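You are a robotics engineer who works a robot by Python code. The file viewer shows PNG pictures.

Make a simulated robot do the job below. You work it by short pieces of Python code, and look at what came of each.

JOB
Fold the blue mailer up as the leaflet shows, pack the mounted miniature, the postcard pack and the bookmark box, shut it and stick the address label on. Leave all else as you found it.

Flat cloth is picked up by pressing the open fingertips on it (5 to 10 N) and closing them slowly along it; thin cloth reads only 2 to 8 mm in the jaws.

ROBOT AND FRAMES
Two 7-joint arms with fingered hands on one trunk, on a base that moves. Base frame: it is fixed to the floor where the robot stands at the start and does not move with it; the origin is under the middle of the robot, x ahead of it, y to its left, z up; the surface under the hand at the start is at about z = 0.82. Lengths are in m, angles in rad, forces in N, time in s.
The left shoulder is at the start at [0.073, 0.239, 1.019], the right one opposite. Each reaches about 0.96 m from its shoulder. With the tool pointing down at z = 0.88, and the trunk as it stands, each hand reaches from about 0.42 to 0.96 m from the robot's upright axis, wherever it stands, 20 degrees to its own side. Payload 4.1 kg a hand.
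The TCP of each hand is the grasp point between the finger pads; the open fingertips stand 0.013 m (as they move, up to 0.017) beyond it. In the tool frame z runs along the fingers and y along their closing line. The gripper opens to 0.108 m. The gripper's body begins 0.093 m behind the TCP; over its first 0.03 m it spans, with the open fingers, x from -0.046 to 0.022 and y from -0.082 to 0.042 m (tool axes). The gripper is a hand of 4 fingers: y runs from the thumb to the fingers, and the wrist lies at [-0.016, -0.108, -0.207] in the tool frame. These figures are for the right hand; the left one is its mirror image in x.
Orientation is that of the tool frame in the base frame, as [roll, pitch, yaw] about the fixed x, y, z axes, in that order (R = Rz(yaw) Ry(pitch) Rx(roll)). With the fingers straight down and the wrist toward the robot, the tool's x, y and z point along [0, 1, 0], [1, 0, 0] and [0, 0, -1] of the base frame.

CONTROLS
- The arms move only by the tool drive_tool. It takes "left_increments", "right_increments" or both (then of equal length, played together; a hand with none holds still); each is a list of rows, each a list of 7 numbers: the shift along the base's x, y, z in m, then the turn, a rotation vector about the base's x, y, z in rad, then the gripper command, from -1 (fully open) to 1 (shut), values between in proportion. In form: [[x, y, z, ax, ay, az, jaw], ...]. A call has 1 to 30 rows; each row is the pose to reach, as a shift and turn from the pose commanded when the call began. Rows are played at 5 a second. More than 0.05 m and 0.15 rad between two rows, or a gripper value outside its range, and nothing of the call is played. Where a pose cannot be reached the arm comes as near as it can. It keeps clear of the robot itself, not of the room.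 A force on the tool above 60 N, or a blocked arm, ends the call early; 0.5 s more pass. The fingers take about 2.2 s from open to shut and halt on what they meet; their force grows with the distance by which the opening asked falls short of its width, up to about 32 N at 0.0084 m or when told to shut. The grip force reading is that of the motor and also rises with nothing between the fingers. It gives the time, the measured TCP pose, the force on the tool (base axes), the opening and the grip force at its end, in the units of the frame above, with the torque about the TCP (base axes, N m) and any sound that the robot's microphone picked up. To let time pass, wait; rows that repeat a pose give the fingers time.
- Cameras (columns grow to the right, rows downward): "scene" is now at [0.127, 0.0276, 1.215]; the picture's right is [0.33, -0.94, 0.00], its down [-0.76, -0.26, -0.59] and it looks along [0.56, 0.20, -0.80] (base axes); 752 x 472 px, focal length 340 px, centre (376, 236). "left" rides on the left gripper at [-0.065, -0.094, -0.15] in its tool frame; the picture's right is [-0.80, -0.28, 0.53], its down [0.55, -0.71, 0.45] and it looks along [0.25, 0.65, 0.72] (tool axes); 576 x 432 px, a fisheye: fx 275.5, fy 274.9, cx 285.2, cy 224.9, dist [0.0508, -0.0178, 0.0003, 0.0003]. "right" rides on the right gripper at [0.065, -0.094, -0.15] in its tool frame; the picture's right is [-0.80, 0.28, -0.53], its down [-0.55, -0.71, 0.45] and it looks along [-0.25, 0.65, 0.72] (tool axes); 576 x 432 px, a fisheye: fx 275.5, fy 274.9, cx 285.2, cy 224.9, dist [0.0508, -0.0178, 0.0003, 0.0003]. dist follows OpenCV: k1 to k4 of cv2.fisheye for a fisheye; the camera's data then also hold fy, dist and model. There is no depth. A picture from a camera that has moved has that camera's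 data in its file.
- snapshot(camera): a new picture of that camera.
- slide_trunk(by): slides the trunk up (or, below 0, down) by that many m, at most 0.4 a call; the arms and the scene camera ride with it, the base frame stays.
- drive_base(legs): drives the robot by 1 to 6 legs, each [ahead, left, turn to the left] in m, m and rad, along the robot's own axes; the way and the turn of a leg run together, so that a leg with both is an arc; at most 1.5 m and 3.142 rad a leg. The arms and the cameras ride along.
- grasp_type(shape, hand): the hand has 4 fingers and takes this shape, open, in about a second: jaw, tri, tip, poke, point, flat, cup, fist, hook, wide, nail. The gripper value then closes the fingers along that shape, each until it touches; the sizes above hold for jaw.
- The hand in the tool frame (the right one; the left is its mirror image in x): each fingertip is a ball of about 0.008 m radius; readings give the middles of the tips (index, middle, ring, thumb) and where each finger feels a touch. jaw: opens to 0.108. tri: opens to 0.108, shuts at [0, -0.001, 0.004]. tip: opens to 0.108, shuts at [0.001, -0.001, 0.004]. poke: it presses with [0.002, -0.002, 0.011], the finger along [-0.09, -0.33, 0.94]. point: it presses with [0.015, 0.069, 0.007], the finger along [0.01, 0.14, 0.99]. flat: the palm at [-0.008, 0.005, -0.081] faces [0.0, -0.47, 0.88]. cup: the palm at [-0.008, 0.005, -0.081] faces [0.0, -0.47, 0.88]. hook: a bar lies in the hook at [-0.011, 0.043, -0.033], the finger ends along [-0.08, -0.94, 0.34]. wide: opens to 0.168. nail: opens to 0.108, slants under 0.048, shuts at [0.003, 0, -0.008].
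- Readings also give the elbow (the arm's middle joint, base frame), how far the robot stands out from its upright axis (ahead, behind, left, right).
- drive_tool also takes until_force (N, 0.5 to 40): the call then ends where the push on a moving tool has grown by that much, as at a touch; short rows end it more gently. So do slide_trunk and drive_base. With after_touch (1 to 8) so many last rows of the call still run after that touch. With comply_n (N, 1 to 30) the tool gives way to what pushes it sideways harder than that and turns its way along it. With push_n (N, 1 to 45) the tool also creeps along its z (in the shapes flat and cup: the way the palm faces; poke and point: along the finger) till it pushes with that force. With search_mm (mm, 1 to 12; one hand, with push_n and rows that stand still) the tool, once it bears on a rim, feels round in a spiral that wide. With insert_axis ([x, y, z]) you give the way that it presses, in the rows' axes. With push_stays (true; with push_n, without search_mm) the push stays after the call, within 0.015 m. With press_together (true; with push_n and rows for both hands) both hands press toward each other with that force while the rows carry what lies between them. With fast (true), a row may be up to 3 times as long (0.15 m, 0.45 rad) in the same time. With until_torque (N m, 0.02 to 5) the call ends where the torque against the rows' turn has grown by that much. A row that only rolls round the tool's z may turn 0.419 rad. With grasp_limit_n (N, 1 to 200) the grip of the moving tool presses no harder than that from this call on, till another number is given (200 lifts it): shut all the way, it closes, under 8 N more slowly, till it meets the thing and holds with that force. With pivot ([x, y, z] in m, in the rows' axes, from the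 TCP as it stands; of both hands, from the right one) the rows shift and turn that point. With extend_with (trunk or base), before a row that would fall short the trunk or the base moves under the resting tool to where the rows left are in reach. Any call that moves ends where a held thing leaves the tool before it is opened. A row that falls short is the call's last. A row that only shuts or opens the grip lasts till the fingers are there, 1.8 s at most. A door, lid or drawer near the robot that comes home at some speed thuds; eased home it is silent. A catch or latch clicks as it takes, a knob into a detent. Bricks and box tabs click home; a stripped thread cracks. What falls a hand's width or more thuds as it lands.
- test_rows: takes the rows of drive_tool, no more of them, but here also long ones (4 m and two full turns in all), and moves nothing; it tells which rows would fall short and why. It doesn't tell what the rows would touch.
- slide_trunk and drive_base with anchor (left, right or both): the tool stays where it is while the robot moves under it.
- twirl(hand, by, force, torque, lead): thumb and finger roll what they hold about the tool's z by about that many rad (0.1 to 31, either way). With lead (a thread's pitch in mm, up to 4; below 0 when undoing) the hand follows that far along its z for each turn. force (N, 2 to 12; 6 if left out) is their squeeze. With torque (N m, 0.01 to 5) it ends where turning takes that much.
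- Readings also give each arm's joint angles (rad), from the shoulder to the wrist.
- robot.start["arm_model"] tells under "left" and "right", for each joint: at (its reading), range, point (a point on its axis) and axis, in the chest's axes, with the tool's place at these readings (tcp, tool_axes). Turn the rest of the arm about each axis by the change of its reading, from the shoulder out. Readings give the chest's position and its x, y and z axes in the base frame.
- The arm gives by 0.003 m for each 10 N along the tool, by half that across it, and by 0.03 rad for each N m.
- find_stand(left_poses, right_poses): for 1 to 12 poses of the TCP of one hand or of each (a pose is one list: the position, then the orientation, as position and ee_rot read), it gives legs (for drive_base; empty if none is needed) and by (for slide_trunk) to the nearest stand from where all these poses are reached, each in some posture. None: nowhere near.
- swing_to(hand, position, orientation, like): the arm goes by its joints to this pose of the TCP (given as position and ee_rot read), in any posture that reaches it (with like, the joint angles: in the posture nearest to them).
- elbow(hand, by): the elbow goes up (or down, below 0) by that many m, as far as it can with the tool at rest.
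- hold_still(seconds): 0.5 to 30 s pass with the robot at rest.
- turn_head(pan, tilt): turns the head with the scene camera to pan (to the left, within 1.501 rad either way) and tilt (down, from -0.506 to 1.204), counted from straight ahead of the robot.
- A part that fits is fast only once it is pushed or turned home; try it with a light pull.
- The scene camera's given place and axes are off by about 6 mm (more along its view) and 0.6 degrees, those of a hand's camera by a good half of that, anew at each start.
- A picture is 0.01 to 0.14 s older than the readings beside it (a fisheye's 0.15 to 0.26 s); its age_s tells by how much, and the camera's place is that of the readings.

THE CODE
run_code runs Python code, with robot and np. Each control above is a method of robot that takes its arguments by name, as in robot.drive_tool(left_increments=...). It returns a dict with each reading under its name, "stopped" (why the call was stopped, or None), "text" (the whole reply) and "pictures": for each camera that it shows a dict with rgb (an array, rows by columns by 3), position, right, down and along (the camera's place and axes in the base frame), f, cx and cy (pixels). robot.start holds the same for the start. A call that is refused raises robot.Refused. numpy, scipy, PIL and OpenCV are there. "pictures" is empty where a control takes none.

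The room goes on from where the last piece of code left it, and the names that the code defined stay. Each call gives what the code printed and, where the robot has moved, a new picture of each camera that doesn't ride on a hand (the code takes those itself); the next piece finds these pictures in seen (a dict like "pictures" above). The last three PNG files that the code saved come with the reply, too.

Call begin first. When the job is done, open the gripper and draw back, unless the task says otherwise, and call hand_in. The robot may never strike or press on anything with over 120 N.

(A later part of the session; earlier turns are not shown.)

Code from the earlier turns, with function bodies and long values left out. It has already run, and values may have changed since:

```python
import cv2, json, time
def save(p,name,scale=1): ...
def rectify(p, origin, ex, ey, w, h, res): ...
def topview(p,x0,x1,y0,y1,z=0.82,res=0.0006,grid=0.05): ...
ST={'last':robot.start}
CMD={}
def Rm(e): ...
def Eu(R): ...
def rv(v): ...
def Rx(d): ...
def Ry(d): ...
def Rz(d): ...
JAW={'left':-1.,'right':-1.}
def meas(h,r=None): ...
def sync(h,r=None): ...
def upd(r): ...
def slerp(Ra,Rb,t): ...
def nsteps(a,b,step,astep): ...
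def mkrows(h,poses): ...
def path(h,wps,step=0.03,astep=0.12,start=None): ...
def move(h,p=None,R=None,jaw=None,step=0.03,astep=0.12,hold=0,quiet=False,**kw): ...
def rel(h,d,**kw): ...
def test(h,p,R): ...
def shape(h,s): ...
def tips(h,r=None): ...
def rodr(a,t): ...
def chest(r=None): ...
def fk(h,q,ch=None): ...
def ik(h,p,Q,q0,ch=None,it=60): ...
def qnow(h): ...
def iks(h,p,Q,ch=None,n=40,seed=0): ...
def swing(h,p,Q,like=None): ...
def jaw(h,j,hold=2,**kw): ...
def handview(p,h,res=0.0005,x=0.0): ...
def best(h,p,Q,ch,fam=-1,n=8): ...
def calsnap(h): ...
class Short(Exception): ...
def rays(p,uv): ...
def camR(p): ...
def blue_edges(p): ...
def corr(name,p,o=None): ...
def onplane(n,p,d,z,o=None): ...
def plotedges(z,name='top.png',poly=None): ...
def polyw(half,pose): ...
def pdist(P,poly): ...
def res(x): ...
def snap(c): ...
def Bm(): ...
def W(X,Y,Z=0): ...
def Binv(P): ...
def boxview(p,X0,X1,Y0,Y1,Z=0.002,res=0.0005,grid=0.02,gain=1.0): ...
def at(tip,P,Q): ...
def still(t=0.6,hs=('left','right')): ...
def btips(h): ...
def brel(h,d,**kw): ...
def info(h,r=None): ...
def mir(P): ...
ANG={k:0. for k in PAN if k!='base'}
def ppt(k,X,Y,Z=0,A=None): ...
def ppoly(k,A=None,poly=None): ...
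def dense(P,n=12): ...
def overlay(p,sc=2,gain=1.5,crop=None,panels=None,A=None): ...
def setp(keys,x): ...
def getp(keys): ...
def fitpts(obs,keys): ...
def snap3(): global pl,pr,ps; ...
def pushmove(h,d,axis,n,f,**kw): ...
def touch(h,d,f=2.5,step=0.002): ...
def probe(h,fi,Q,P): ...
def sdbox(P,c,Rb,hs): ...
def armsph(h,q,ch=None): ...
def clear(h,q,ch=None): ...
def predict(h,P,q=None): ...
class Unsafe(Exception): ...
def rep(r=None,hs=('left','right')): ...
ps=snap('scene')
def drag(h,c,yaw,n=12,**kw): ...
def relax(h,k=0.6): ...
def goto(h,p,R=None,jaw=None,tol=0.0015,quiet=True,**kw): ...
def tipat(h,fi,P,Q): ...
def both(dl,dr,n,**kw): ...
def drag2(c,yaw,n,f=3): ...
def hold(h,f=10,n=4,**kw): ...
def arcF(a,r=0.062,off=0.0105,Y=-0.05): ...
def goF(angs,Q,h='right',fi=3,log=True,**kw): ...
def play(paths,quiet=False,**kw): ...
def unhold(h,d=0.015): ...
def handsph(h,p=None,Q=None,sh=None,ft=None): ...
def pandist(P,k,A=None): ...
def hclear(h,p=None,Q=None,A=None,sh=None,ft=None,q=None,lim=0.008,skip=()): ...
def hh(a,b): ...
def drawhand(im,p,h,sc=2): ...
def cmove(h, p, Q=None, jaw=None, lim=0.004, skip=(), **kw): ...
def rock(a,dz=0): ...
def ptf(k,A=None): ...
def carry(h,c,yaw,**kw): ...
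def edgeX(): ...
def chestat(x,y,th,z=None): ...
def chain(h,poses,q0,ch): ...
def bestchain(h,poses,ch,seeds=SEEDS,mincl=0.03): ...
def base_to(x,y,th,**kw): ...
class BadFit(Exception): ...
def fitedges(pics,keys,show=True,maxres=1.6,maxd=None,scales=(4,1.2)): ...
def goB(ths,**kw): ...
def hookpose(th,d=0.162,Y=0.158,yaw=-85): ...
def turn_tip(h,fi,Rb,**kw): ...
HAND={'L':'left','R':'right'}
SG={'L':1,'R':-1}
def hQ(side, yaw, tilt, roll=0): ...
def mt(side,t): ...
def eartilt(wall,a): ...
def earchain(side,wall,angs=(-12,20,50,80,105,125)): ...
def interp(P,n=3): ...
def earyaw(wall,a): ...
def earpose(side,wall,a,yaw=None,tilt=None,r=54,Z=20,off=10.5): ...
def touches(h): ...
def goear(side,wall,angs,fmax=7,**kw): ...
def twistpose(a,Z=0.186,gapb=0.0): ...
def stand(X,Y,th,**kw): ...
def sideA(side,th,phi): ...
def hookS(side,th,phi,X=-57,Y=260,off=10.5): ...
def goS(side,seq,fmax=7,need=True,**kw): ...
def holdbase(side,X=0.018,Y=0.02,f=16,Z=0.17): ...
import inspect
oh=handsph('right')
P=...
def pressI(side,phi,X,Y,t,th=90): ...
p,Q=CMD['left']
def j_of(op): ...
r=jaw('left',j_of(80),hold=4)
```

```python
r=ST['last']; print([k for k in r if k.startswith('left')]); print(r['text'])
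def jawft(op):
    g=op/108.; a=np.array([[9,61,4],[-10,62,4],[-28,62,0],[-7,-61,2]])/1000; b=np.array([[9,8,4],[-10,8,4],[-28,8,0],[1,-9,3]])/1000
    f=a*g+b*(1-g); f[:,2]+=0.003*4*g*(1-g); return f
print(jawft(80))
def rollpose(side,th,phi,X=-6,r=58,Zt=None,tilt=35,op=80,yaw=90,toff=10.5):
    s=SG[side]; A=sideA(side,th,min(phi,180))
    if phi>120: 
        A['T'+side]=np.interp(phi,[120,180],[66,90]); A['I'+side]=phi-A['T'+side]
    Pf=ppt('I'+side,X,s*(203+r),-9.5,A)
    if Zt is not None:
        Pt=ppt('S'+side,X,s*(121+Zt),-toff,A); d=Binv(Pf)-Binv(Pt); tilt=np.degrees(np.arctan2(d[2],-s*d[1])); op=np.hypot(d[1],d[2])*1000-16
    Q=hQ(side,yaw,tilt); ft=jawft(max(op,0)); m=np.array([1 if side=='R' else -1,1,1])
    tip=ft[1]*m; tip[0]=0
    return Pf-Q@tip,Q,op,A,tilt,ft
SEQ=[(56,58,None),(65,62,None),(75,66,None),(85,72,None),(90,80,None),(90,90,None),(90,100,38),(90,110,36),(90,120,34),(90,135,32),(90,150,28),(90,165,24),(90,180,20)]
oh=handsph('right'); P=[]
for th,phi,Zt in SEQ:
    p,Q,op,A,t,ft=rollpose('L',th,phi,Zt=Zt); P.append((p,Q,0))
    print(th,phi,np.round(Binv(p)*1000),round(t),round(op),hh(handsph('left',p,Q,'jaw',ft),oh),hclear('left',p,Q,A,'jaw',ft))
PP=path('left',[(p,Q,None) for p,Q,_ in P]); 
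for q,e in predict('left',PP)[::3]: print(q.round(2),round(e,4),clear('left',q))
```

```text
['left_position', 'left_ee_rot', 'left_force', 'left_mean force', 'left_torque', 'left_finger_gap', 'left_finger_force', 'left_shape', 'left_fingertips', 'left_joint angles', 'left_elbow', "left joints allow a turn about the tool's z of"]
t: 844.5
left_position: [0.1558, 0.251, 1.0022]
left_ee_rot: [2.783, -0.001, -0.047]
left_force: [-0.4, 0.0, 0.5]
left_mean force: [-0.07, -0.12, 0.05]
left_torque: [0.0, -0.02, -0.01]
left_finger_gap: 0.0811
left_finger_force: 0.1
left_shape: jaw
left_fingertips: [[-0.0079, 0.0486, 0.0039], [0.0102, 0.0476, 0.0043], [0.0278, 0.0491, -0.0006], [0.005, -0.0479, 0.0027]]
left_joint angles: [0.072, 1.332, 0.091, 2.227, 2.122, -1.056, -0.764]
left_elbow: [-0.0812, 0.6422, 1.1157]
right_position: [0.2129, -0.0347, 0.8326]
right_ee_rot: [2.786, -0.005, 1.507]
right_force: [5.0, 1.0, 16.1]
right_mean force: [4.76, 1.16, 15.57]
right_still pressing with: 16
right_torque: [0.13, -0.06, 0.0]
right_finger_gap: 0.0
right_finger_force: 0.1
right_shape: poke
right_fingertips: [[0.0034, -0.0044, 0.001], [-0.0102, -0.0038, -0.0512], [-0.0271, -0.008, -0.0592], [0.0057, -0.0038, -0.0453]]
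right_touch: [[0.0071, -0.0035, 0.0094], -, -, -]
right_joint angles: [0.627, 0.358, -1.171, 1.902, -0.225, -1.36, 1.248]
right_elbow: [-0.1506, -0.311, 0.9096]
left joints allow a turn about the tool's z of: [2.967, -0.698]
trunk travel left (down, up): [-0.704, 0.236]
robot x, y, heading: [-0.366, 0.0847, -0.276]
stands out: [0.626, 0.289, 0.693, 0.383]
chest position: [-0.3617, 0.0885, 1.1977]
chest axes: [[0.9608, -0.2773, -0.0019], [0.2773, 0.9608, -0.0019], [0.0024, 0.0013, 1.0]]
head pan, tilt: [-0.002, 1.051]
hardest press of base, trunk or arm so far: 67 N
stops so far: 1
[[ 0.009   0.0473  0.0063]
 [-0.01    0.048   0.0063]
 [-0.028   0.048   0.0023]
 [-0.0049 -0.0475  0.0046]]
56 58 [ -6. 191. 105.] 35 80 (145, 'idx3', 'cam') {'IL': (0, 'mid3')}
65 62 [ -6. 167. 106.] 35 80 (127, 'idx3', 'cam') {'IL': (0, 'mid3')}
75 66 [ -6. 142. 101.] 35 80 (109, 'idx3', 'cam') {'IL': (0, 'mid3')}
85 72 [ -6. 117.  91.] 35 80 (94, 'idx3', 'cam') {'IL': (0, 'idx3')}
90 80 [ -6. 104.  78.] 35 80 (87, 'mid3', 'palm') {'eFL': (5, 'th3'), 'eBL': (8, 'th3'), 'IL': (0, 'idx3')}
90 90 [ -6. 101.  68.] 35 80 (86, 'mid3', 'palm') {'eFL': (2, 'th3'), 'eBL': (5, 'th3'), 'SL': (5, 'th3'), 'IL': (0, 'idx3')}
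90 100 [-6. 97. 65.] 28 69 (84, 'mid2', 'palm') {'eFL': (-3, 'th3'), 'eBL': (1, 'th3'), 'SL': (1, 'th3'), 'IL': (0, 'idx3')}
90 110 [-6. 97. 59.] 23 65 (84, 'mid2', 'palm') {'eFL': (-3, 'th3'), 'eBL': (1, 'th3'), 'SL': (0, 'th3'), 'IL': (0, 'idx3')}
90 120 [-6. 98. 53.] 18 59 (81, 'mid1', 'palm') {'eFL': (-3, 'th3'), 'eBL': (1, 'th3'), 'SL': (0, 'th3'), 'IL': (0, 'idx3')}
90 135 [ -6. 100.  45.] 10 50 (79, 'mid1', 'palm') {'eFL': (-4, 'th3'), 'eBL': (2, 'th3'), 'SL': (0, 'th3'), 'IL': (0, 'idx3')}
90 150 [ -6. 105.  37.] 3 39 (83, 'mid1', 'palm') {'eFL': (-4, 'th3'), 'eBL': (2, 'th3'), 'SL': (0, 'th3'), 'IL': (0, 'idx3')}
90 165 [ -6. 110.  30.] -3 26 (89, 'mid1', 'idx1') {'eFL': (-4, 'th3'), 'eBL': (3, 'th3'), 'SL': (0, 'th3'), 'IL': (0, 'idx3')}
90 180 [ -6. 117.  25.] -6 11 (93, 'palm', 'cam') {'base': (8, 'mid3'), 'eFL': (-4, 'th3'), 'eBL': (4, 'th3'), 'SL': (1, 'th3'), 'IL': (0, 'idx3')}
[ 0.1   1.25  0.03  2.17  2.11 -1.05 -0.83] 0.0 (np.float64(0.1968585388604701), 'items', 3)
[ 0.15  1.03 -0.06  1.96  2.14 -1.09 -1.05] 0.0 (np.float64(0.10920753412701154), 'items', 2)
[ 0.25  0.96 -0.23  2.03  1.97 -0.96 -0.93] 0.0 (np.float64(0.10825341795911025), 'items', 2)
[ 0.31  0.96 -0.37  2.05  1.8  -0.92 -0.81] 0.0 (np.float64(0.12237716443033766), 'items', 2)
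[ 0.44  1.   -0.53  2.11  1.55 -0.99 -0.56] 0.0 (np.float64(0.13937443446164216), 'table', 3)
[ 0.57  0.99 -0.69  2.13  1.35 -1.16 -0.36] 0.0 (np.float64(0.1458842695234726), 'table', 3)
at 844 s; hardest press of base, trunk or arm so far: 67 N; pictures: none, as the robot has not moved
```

```python
def jawft(op):
    g=op/108.; a=np.array([[9,61,4],[-10,62,4],[-28,62,0],[-7,-61,2]])/1000; b=np.array([[9,8,4],[-10,8,4],[-28,8,0],[1,-9,3]])/1000
    return a*g+b*(1-g)
def snd(r): return [l for l in r['text'].split('\n') if 'sound' in l.lower() or 'click' in l.lower() or 'heard' in l.lower()]
def goroll(side,seq,fmax=7,**kw):
    h=HAND[side]
    for th,phi,Zt in seq:
        p,Q,op,A,t,ft=rollpose(side,th,phi,Zt=Zt,**kw)
        r=move(h,p,Q,j_of(op),step=0.008,astep=0.06,hold=2,quiet=True); F=np.array(r[h+'_mean force'])@Bm(); ANG.update(A)
        b=btips(h); print(th,phi,'F',F.round(1),'gap',r[h+'_finger_gap'],'gf',r[h+'_finger_force'],'mid',b[1],'th',b[3],touches(h),snd(r),r['stopped'] or '')
        if np.linalg.norm(F)>fmax or r['stopped']: print('stop'); return False
    return True
p,Q,op,A,t,ft=rollpose('L',56,58)
cmove('left',p+Bm()@np.array([0,0.035,0.03]),Q)
cmove('left',p+Bm()@np.array([0,0.012,0.005]),Q,exact=True)
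goroll('L',[(60,60,None),(68,63,None),(77,67,None),(85,72,None),(90,80,None),(90,90,None)])
snap3(); save(overlay(pr,1.5,panels=['SL','TL','IL']),'r.png'); save(overlay(ps,3,crop=(120,80,480,260),panels=['SL','TL','IL','F','B']),'s.png'); save(pl,'l.png',1.5)
```

```text
60 60 F [ 0.6 -0.2 -0.2] gap 0.0812 gf 0.1 mid [  3.2 137.3 127.6] th [ -1.8 216.6  74.3] [] [] 
68 63 F [0.1 0.1 0.2] gap 0.0811 gf 0.0 mid [  3.9 116.8 128.4] th [ -1.1 196.1  75.1] [] [] 
77 67 F [-0.   0.1  0. ] gap 0.0811 gf 0.0 mid [  2.3  93.6 122.1] th [ -2.8 172.8  68.6] [1] [] 
85 72 F [0.5 0.4 0.3] gap 0.0811 gf 0.1 mid [  4.4  73.9 114.1] th [ -0.7 153.1  60.6] [1] [] 
90 80 F [-0.2  0.4  0.4] gap 0.0812 gf 0.1 mid [  2.8  60.4 101.9] th [ -2.3 139.5  48.4] [1] [] 
90 90 F [-0.2  0.5  1.1] gap 0.0818 gf 0.1 mid [ 3.  57.9 90.8] th [ -2.4 137.4  37.3] [1] []
at 857 s; hardest press of base, trunk or arm so far: 67 N; pictures: scene, r.png, s.png, l.png
```

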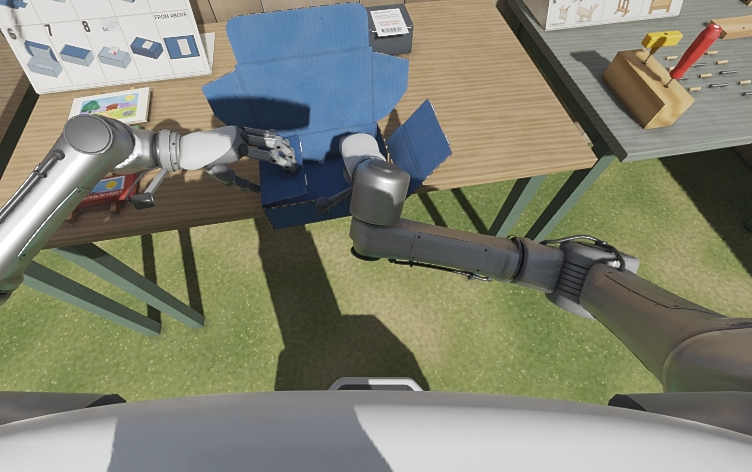

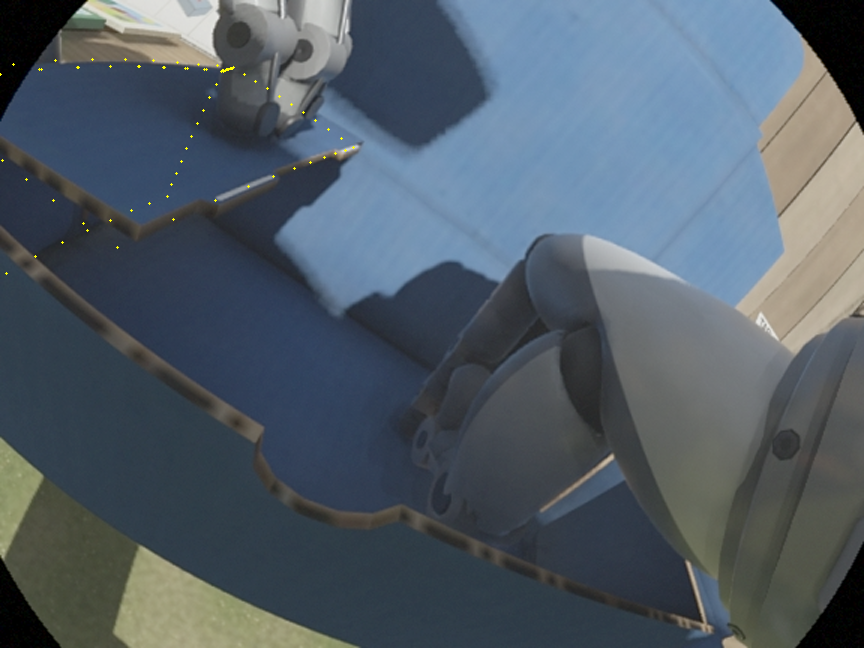

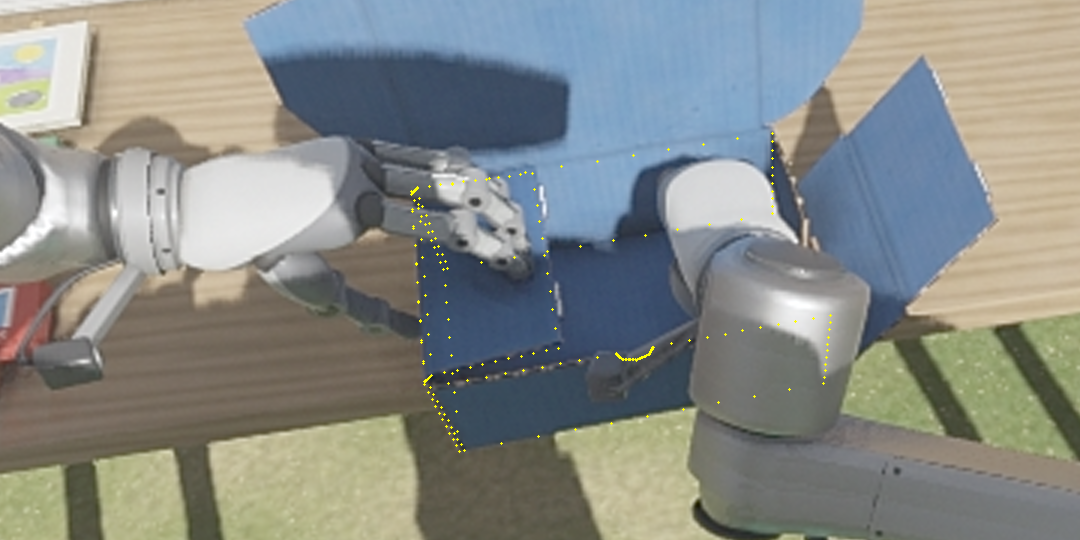

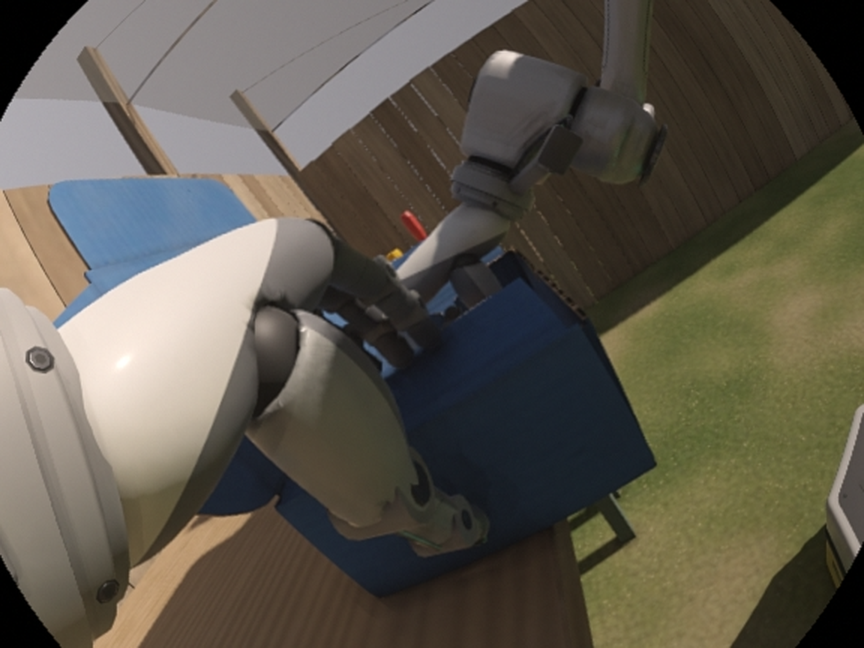

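```python
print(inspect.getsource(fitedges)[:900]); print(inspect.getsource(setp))
try: fitedges([ps,pl],['x','y','yaw','F','SR','SL'])
except Exception as e: print('ERR',repr(e))
info('right'); print(meas('right')[0],CMD['right'][0])
save(overlay(ps,3,crop=(120,0,480,260)),'s.png'); save(overlay(pl,1.5,panels=['SL','TL','IL','F']),'l.png')
```

```text
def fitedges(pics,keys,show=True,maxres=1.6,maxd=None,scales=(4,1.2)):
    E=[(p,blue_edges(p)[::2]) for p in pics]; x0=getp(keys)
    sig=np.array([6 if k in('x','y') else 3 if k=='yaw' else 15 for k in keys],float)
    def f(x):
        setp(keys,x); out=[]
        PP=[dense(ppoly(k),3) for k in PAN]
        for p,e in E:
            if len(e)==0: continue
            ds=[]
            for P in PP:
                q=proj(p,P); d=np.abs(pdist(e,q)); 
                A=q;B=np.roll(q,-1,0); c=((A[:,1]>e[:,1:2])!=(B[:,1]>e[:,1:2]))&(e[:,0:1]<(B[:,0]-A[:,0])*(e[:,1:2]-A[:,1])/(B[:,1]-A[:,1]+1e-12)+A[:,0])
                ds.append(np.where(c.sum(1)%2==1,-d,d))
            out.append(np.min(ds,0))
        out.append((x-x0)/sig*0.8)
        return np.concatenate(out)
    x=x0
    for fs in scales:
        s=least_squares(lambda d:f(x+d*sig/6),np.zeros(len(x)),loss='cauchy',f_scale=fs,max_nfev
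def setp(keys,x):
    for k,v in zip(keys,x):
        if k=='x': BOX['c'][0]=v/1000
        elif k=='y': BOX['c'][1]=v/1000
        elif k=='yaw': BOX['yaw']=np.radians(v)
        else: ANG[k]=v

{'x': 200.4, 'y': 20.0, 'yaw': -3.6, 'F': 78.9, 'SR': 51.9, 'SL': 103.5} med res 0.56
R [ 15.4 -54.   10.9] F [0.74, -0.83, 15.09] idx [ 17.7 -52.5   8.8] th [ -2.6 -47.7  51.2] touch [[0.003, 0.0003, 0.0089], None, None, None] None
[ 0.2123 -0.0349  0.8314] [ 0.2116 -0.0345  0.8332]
at 857 s; hardest press of base, trunk or arm so far: 67 N; pictures: s.png, l.png
```

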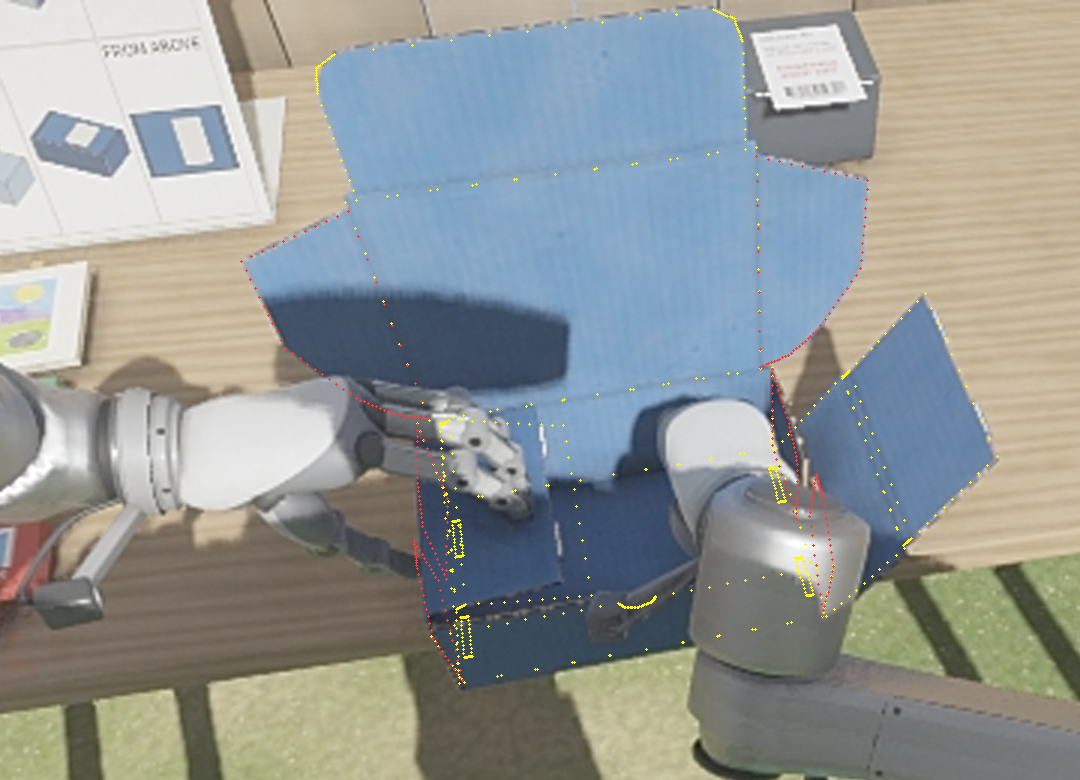

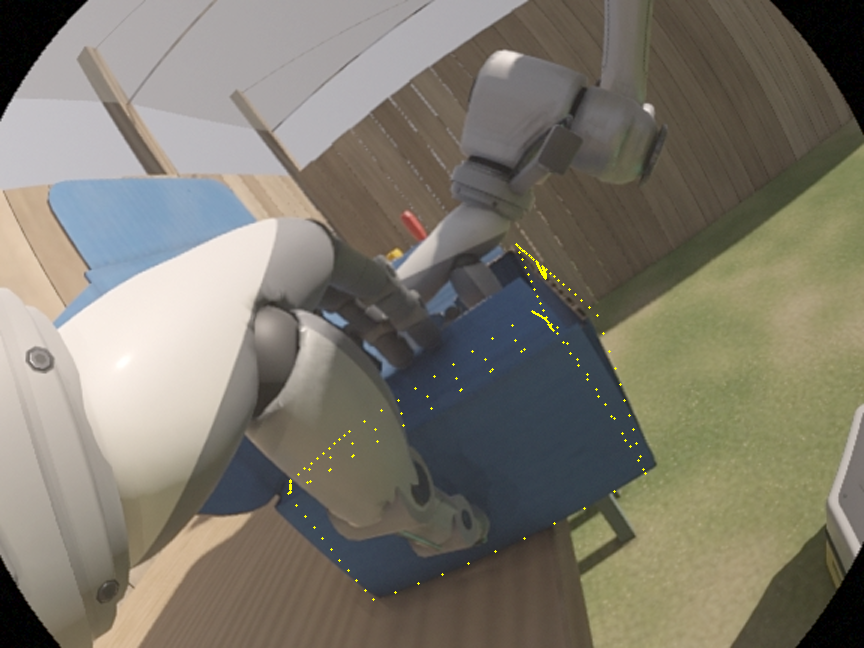

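```python
ANG.update(SL=90,F=87)
fitedges([ps,pl],['x','y','yaw','SR','B'])
save(overlay(pl,1.5,panels=['SL','TL','IL','F']),'l0.png')
goroll('L',[(90,100,38),(90,110,36),(90,120,34),(90,130,32)],X=-4)
snap3(); save(pr,'r.png',1.5); save(overlay(pl,1.5,panels=['SL','TL','IL','F']),'l.png')
```

```text
{'x': 195.0, 'y': 20.4, 'yaw': -3.3, 'SR': 53.3, 'B': 87.3} med res 0.41
90 100 F [-0.   0.3  0.8] gap 0.0657 gf 4.4 mid [ 3.8 56.8 80.5] th [ -1.9 128.3  42.1] [0, 1, 3] [] 
90 110 F [0.2 0.2 1.4] gap 0.0634 gf 0.0 mid [ 4.1 56.2 70.1] th [ -1.7 129.7  39.3] [0] [] 
90 120 F [-0.9  1.6  0.9] gap 0.0552 gf 2.7 mid [ 4.3 60.9 58.7] th [ -2.  127.8  38.4] [0, 1, 3] [] 
90 130 F [0.4 1.  1.2] gap 0.0493 gf 1.7 mid [ 5.2 63.9 49.2] th [ -2.4 127.7  35.9] [0, 1, 2, 3] []
at 862 s; hardest press of base, trunk or arm so far: 67 N; pictures: scene, l0.png, r.png, l.png
```

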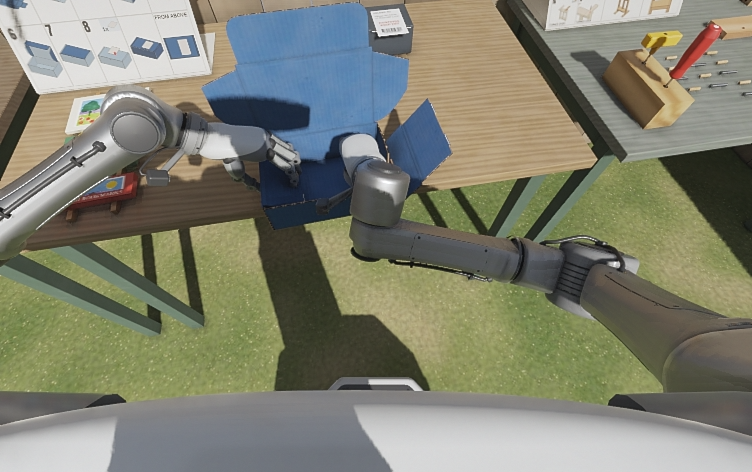

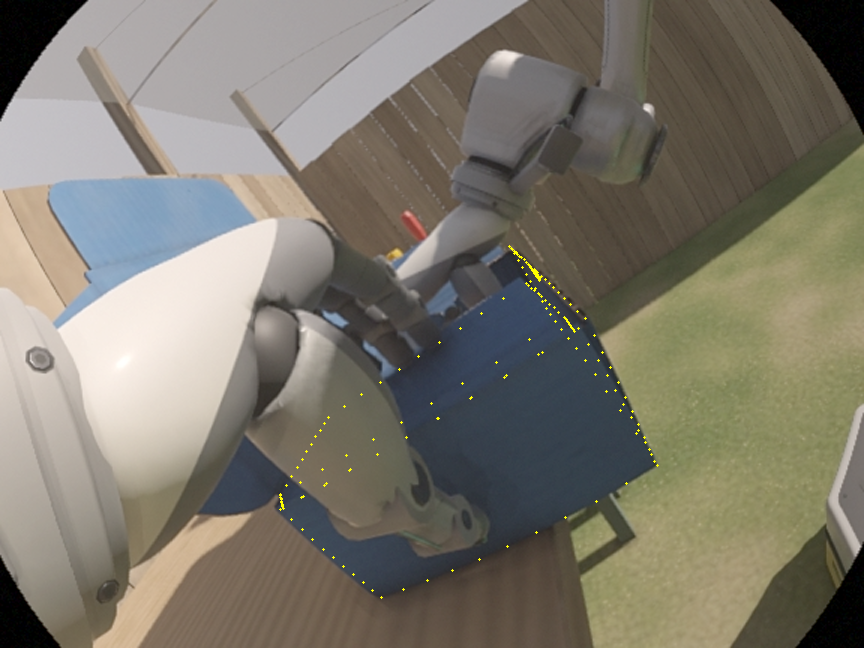

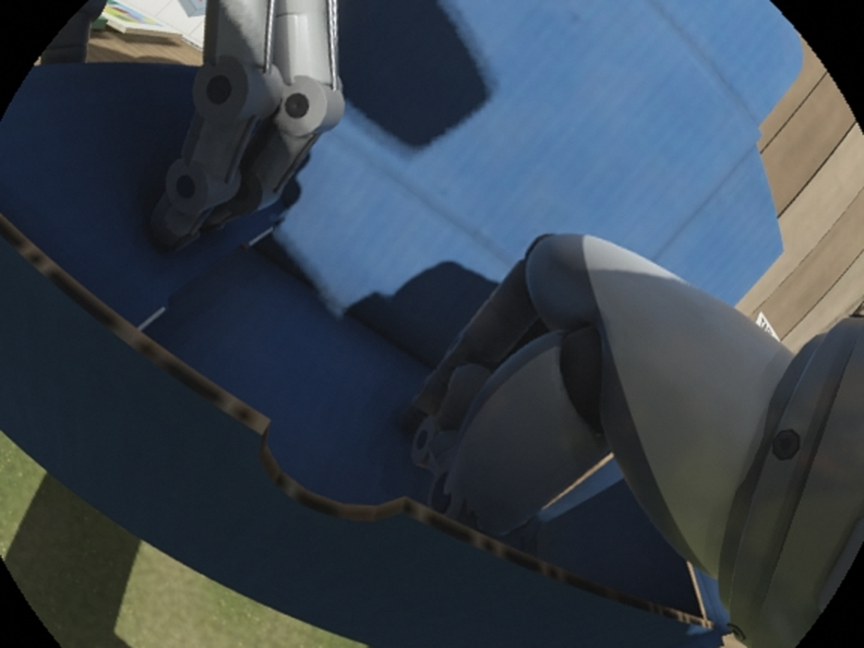

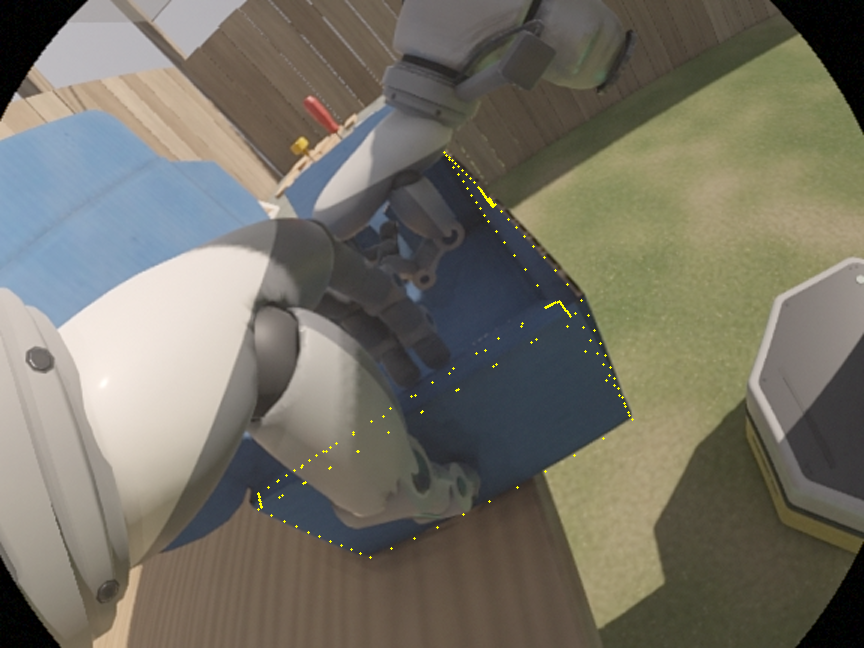

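```python
jaw('left',JAW['left'],hold=1,grasp_limit_n=14)
goroll('L',[(90,142,30),(90,154,27),(90,165,24),(90,173,22)],X=-4)
print(ST['last']['text'][-600:])
snap3(); save(pr,'r.png',1.5); save(overlay(pl,1.5,panels=['SL','TL','IL','F']),'l.png')
```

```text
90 142 F [ 0.2 -0.1  1.6] gap 0.0433 gf 1.9 mid [ 5.1 72.9 39.3] th [ -2.5 129.6  34. ] [0, 1, 2, 3] [] 
90 154 F [0.1 3.3 2.8] gap 0.0324 gf 2.7 mid [ 5.9 81.9 31.6] th [ -2.5 127.9  30.8] [0, 3] [] 
90 165 F [ 2.2 -0.6  5.4] gap 0.0282 gf 12.5 mid [ 5.8 89.7 26.3] th [ -3.7 127.8  29.8] [0, 1, 2, 3] [] 
90 173 F [ 2.5 -5.   9.1] gap 0.0278 gf 14.0 mid [ 6.7 89.6 26.2] th [ -2.1 126.9  30.8] [0, 1, 2, 3] [] 
stop
27, -0.0441]]
right_touch: [[0.0029, 0.0039, 0.0097], -, -, -]
right_joint angles: [0.625, 0.354, -1.176, 1.901, -0.23, -1.361, 1.244]
right_elbow: [-0.1499, -0.31, 0.9088]
left joints allow a turn about the tool's z of: [3.316, -1.745]
trunk travel left (down, up): [-0.704, 0.236]
robot x, y, heading: [-0.366, 0.0846, -0.276]
stands out: [0.623, 0.289, 0.606, 0.384]
chest position: [-0.3624, 0.0842, 1.1976]
chest axes: [[0.9607, -0.2774, -0.0013], [0.2774, 0.9607, -0.0001], [0.0013, -0.0002, 1.0]]
head pan, tilt: [-0.002, 1.051]
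hardest press of base, trunk or arm so far: 67 N
stops so far: 1
at 868 s; hardest press of base, trunk or arm so far: 67 N; pictures: scene, r.png, l.png
```

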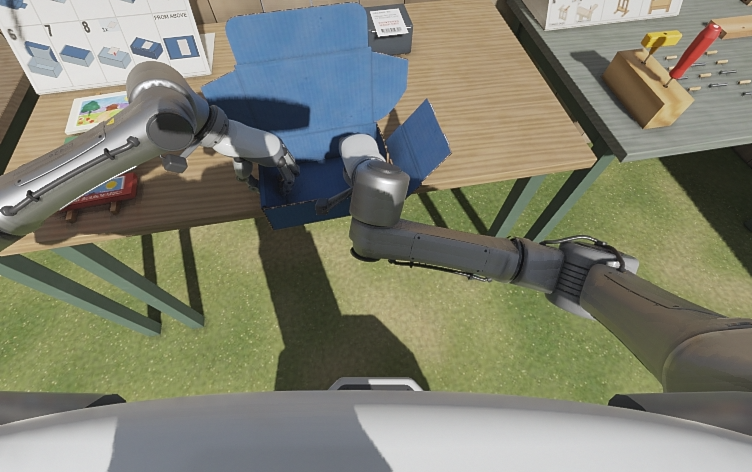

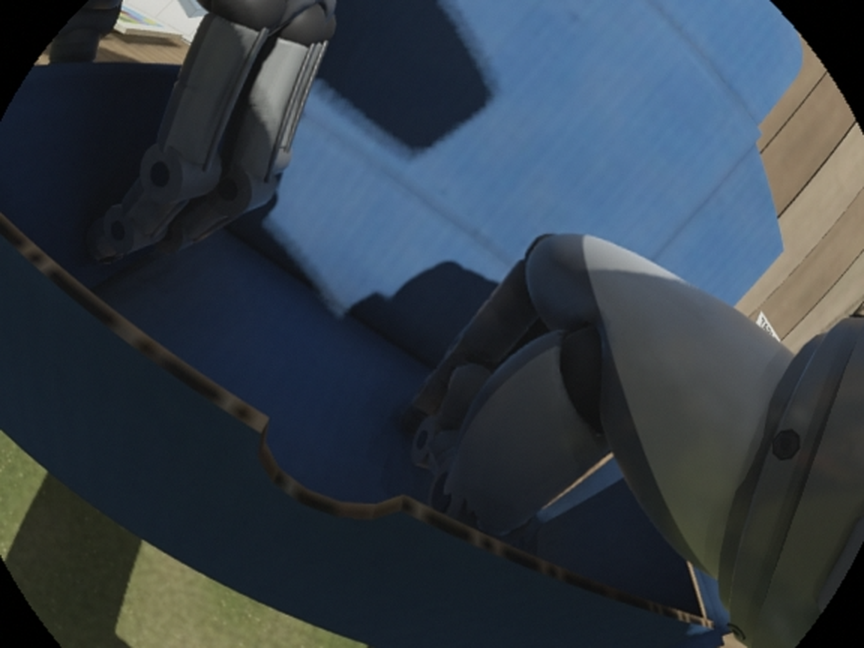

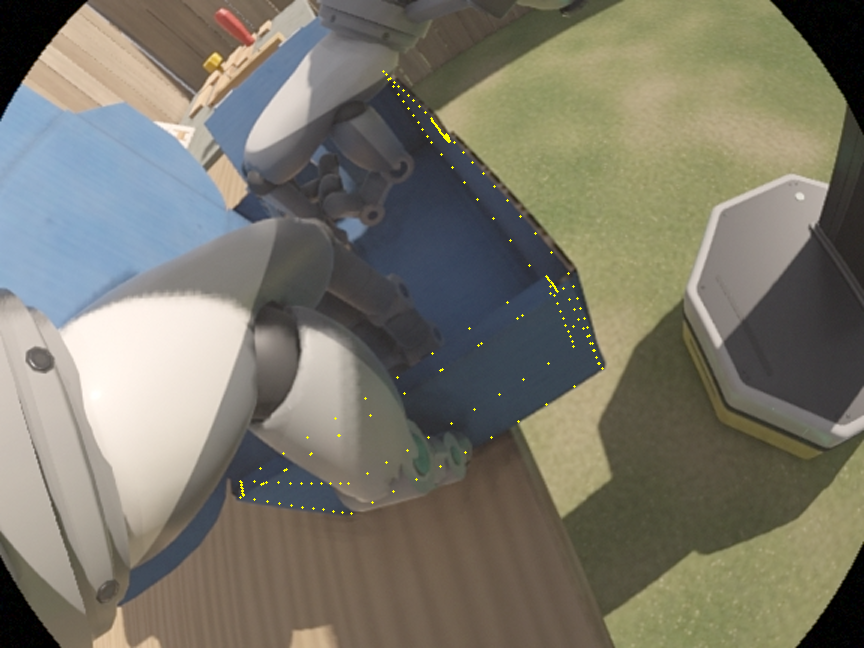

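```python
def st(h):
    r=ST['last']; b=btips(h); F=np.array(r.get(h+'_mean force',r[h+'_force']))@Bm(); T=np.array(r[h+'_torque'])@Bm()
    print('F',F.round(1),'T',T.round(2),'gap',r[h+'_finger_gap'],'gf',r[h+'_finger_force'],'mid',b[1],'th',b[3],touches(h),snd(r),r['stopped'] or '')
    return F
def nudge(h,d=(0,0,0),tilt=0,j=None,hold=3,**kw):
    p,Q=CMD[h]; s=1 if h=='left' else -1
    Q2=Bm()@Rx(-s*tilt)@Bm().T@Q
    move(h,p+Bm()@np.array(d)/1000,Q2,j,step=0.004,astep=0.04,hold=hold,quiet=True,**kw); return st(h)
print(Binv(CMD['left'][0])*1000,Binv(meas('left')[0])*1000,JAW['left'])
nudge('left',(0,-1,3),tilt=2)
nudge('left',(0,0,2),tilt=2)
nudge('left',(0,0,2),tilt=2)
```

```text
[ -4.     114.1458  25.4498] [ -3.0541 110.5151  31.2   ] 0.6643067703085732
F [ 2.  -2.3  3.8] T [-0.06 -0.01 -0.01] gap 0.0268 gf 13.4 mid [ 5.7 90.2 27.5] th [ -2.  127.3  30.5] [0, 1, 2, 3] [] 
F [ 2.3 -2.7  1.4] T [-0.    0.01 -0.02] gap 0.0269 gf 14.1 mid [ 5.5 89.9 28.5] th [ -2.4 126.9  30.5] [0, 1, 2, 3] [] 
F [ 2.  -1.5 -0. ] T [-0.    0.02 -0.06] gap 0.0262 gf 14.4 mid [ 5.8 91.1 28.6] th [ -2.6 127.6  29.9] [0, 1, 2, 3] []
at 872 s; hardest press of base, trunk or arm so far: 67 N; pictures: scene
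```

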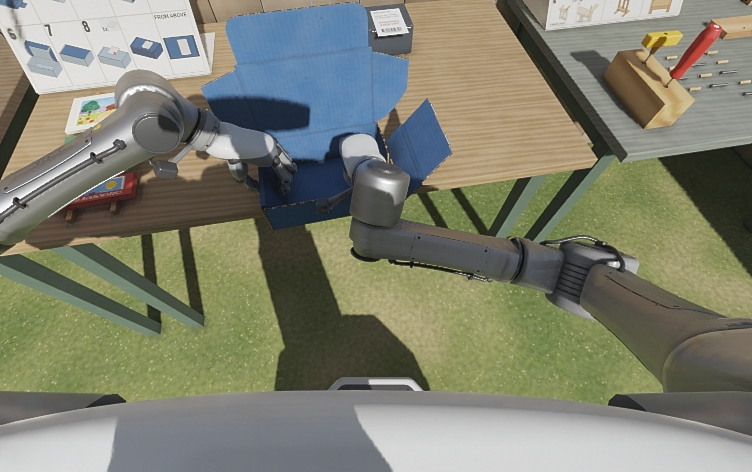

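```python
def enh(p,crop=None,sc=3,lo=None,hi=None,g=0.7):
    im=p['rgb'].astype(float)
    if crop: im=im[crop[1]:crop[3],crop[0]:crop[2]]
    lo=np.percentile(im,0.5) if lo is None else lo; hi=np.percentile(im,90) if hi is None else hi
    im=np.clip((im-lo)/(hi-lo),0,1)**g*255
    return cv2.resize(im.astype(np.uint8),None,fx=sc,fy=sc,interpolation=cv2.INTER_CUBIC)
def avg(cam,n=4):
    P=[snap(cam) for _ in range(n)]; p=dict(P[-1]); p['rgb']=np.mean([q['rgb'].astype(float) for q in P],0); return p
ar,al,as_=avg('right'),avg('left'),avg('scene')
save(enh(ar,(0,20,240,260),4,hi=90),'r.png'); save(enh(al,(130,130,430,380),4,hi=130),'l.png'); save(enh(as_,(230,130,330,240),8,hi=140),'s.png')
```

```text
at 872 s; hardest press of base, trunk or arm so far: 67 N; pictures: r.png, l.png, s.png
```

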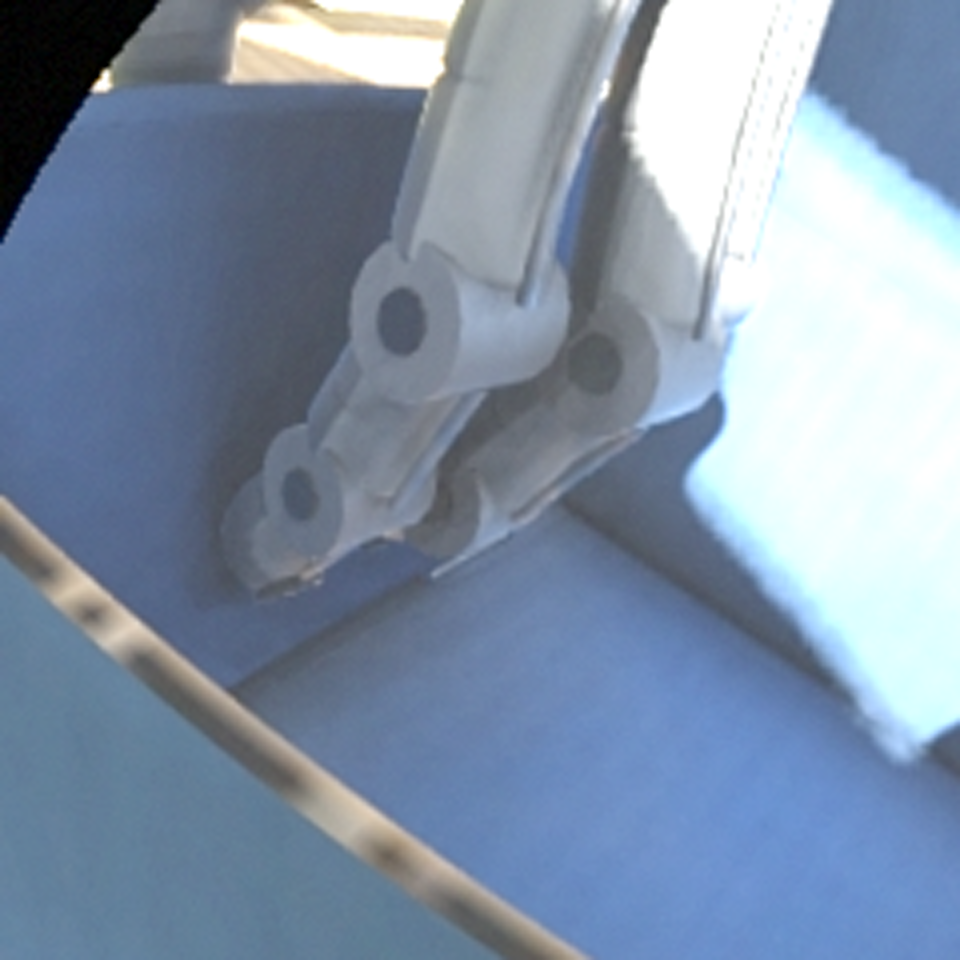

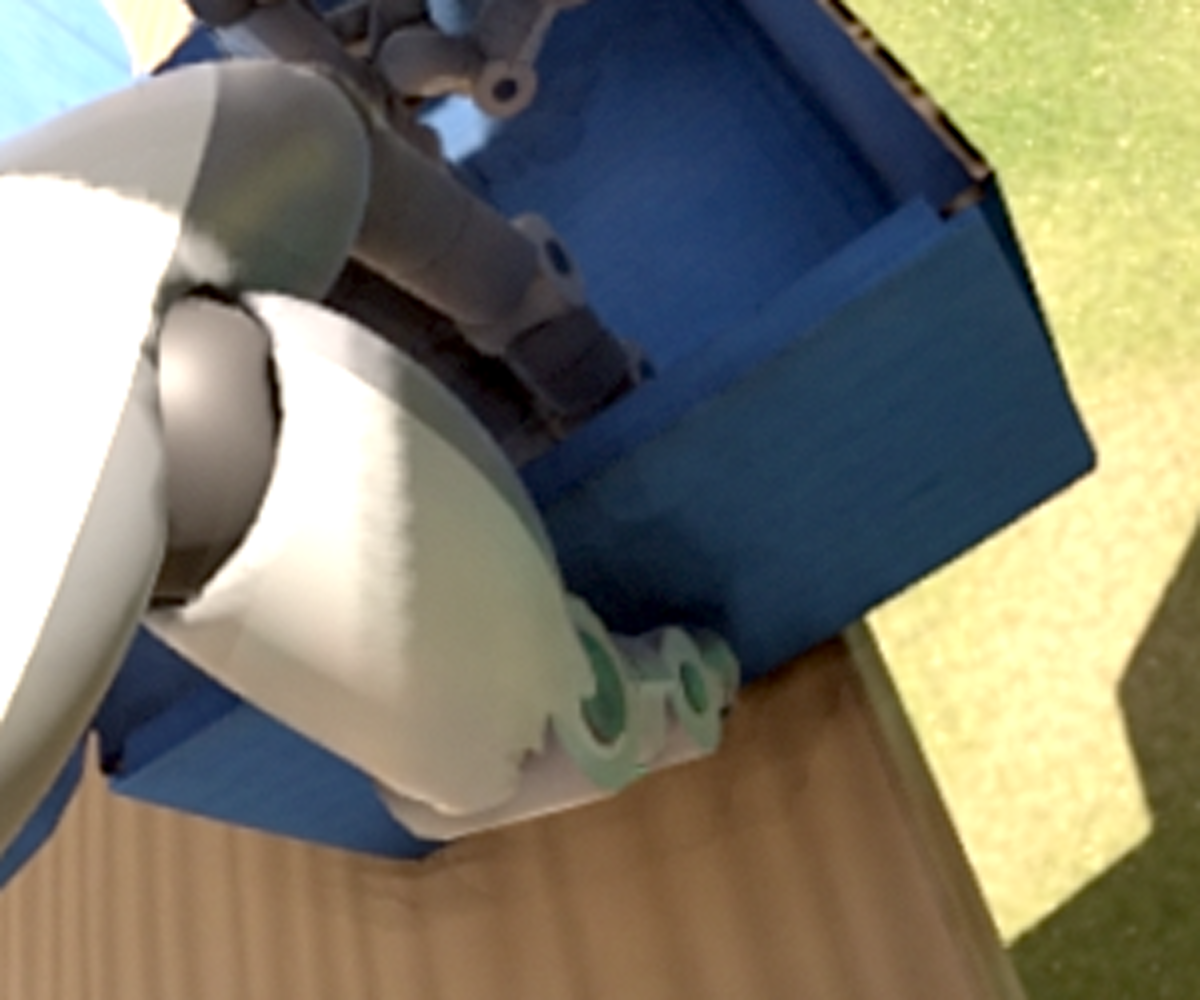

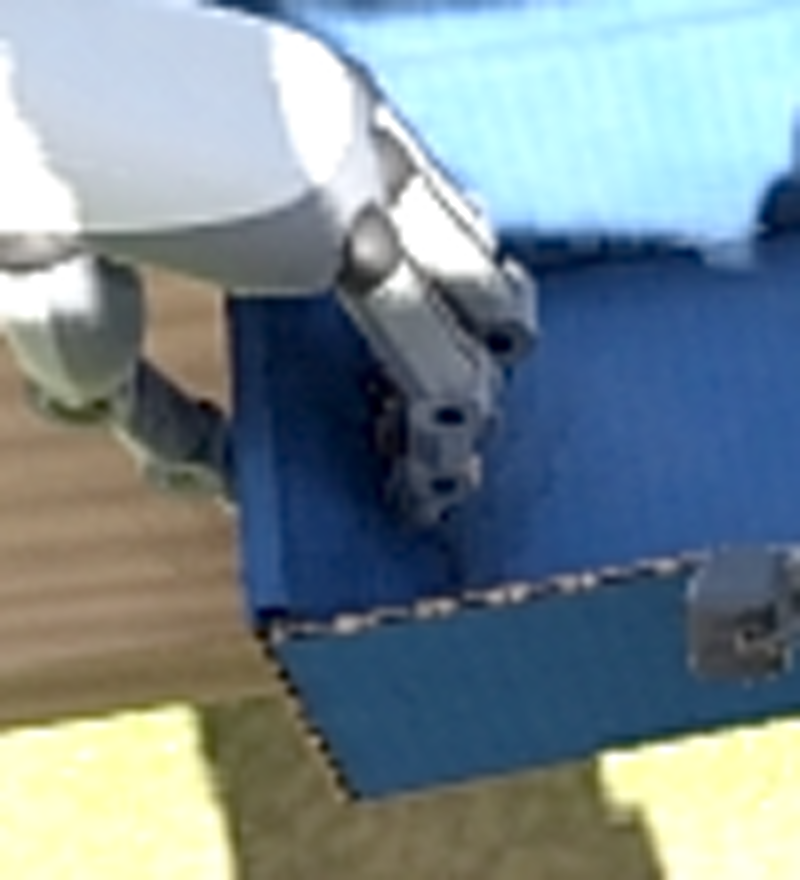

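```python
for g in (17,20,24,28):
    r=jaw('left',0.9,hold=5,grasp_limit_n=g); print(g,end=' '); st('left')
    if r['left_finger_gap']<0.016: break
ar=avg('right',3); save(enh(ar,(0,20,240,260),4,hi=90),'r.png')
```

```text
17 F [ 2.3 -1.8  0. ] T [-0.07 -0.    0.  ] gap 0.026 gf 17.4 mid [ 5.7 90.5 29.3] th [ -3.8 126.2  29.3] [0, 1, 2, 3] [] 
20 F [ 2.8 -0.9  0. ] T [-0.    0.02  0.02] gap 0.0229 gf 19.8 mid [ 5.9 93.4 30.1] th [ -3.7 126.8  29.3] [0, 1, 2, 3] [] 
24 F [ 2.4  1.3 -0.1] T [ 0.01 -0.03 -0.04] gap 0.0205 gf 24.1 mid [ 5.  98.6 31.1] th [ -3.4 127.8  29.9] [0, 1, 2, 3] [] 
28 F [0.8 5.4 0. ] T [0.04 0.04 0.02] gap 0.0131 gf 28.0 mid [  4.8 103.3  30.2] th [ -3.6 123.6  30.4] [0, 1, 2, 3] []
at 878 s; hardest press of base, trunk or arm so far: 67 N; pictures: scene, r.png
```

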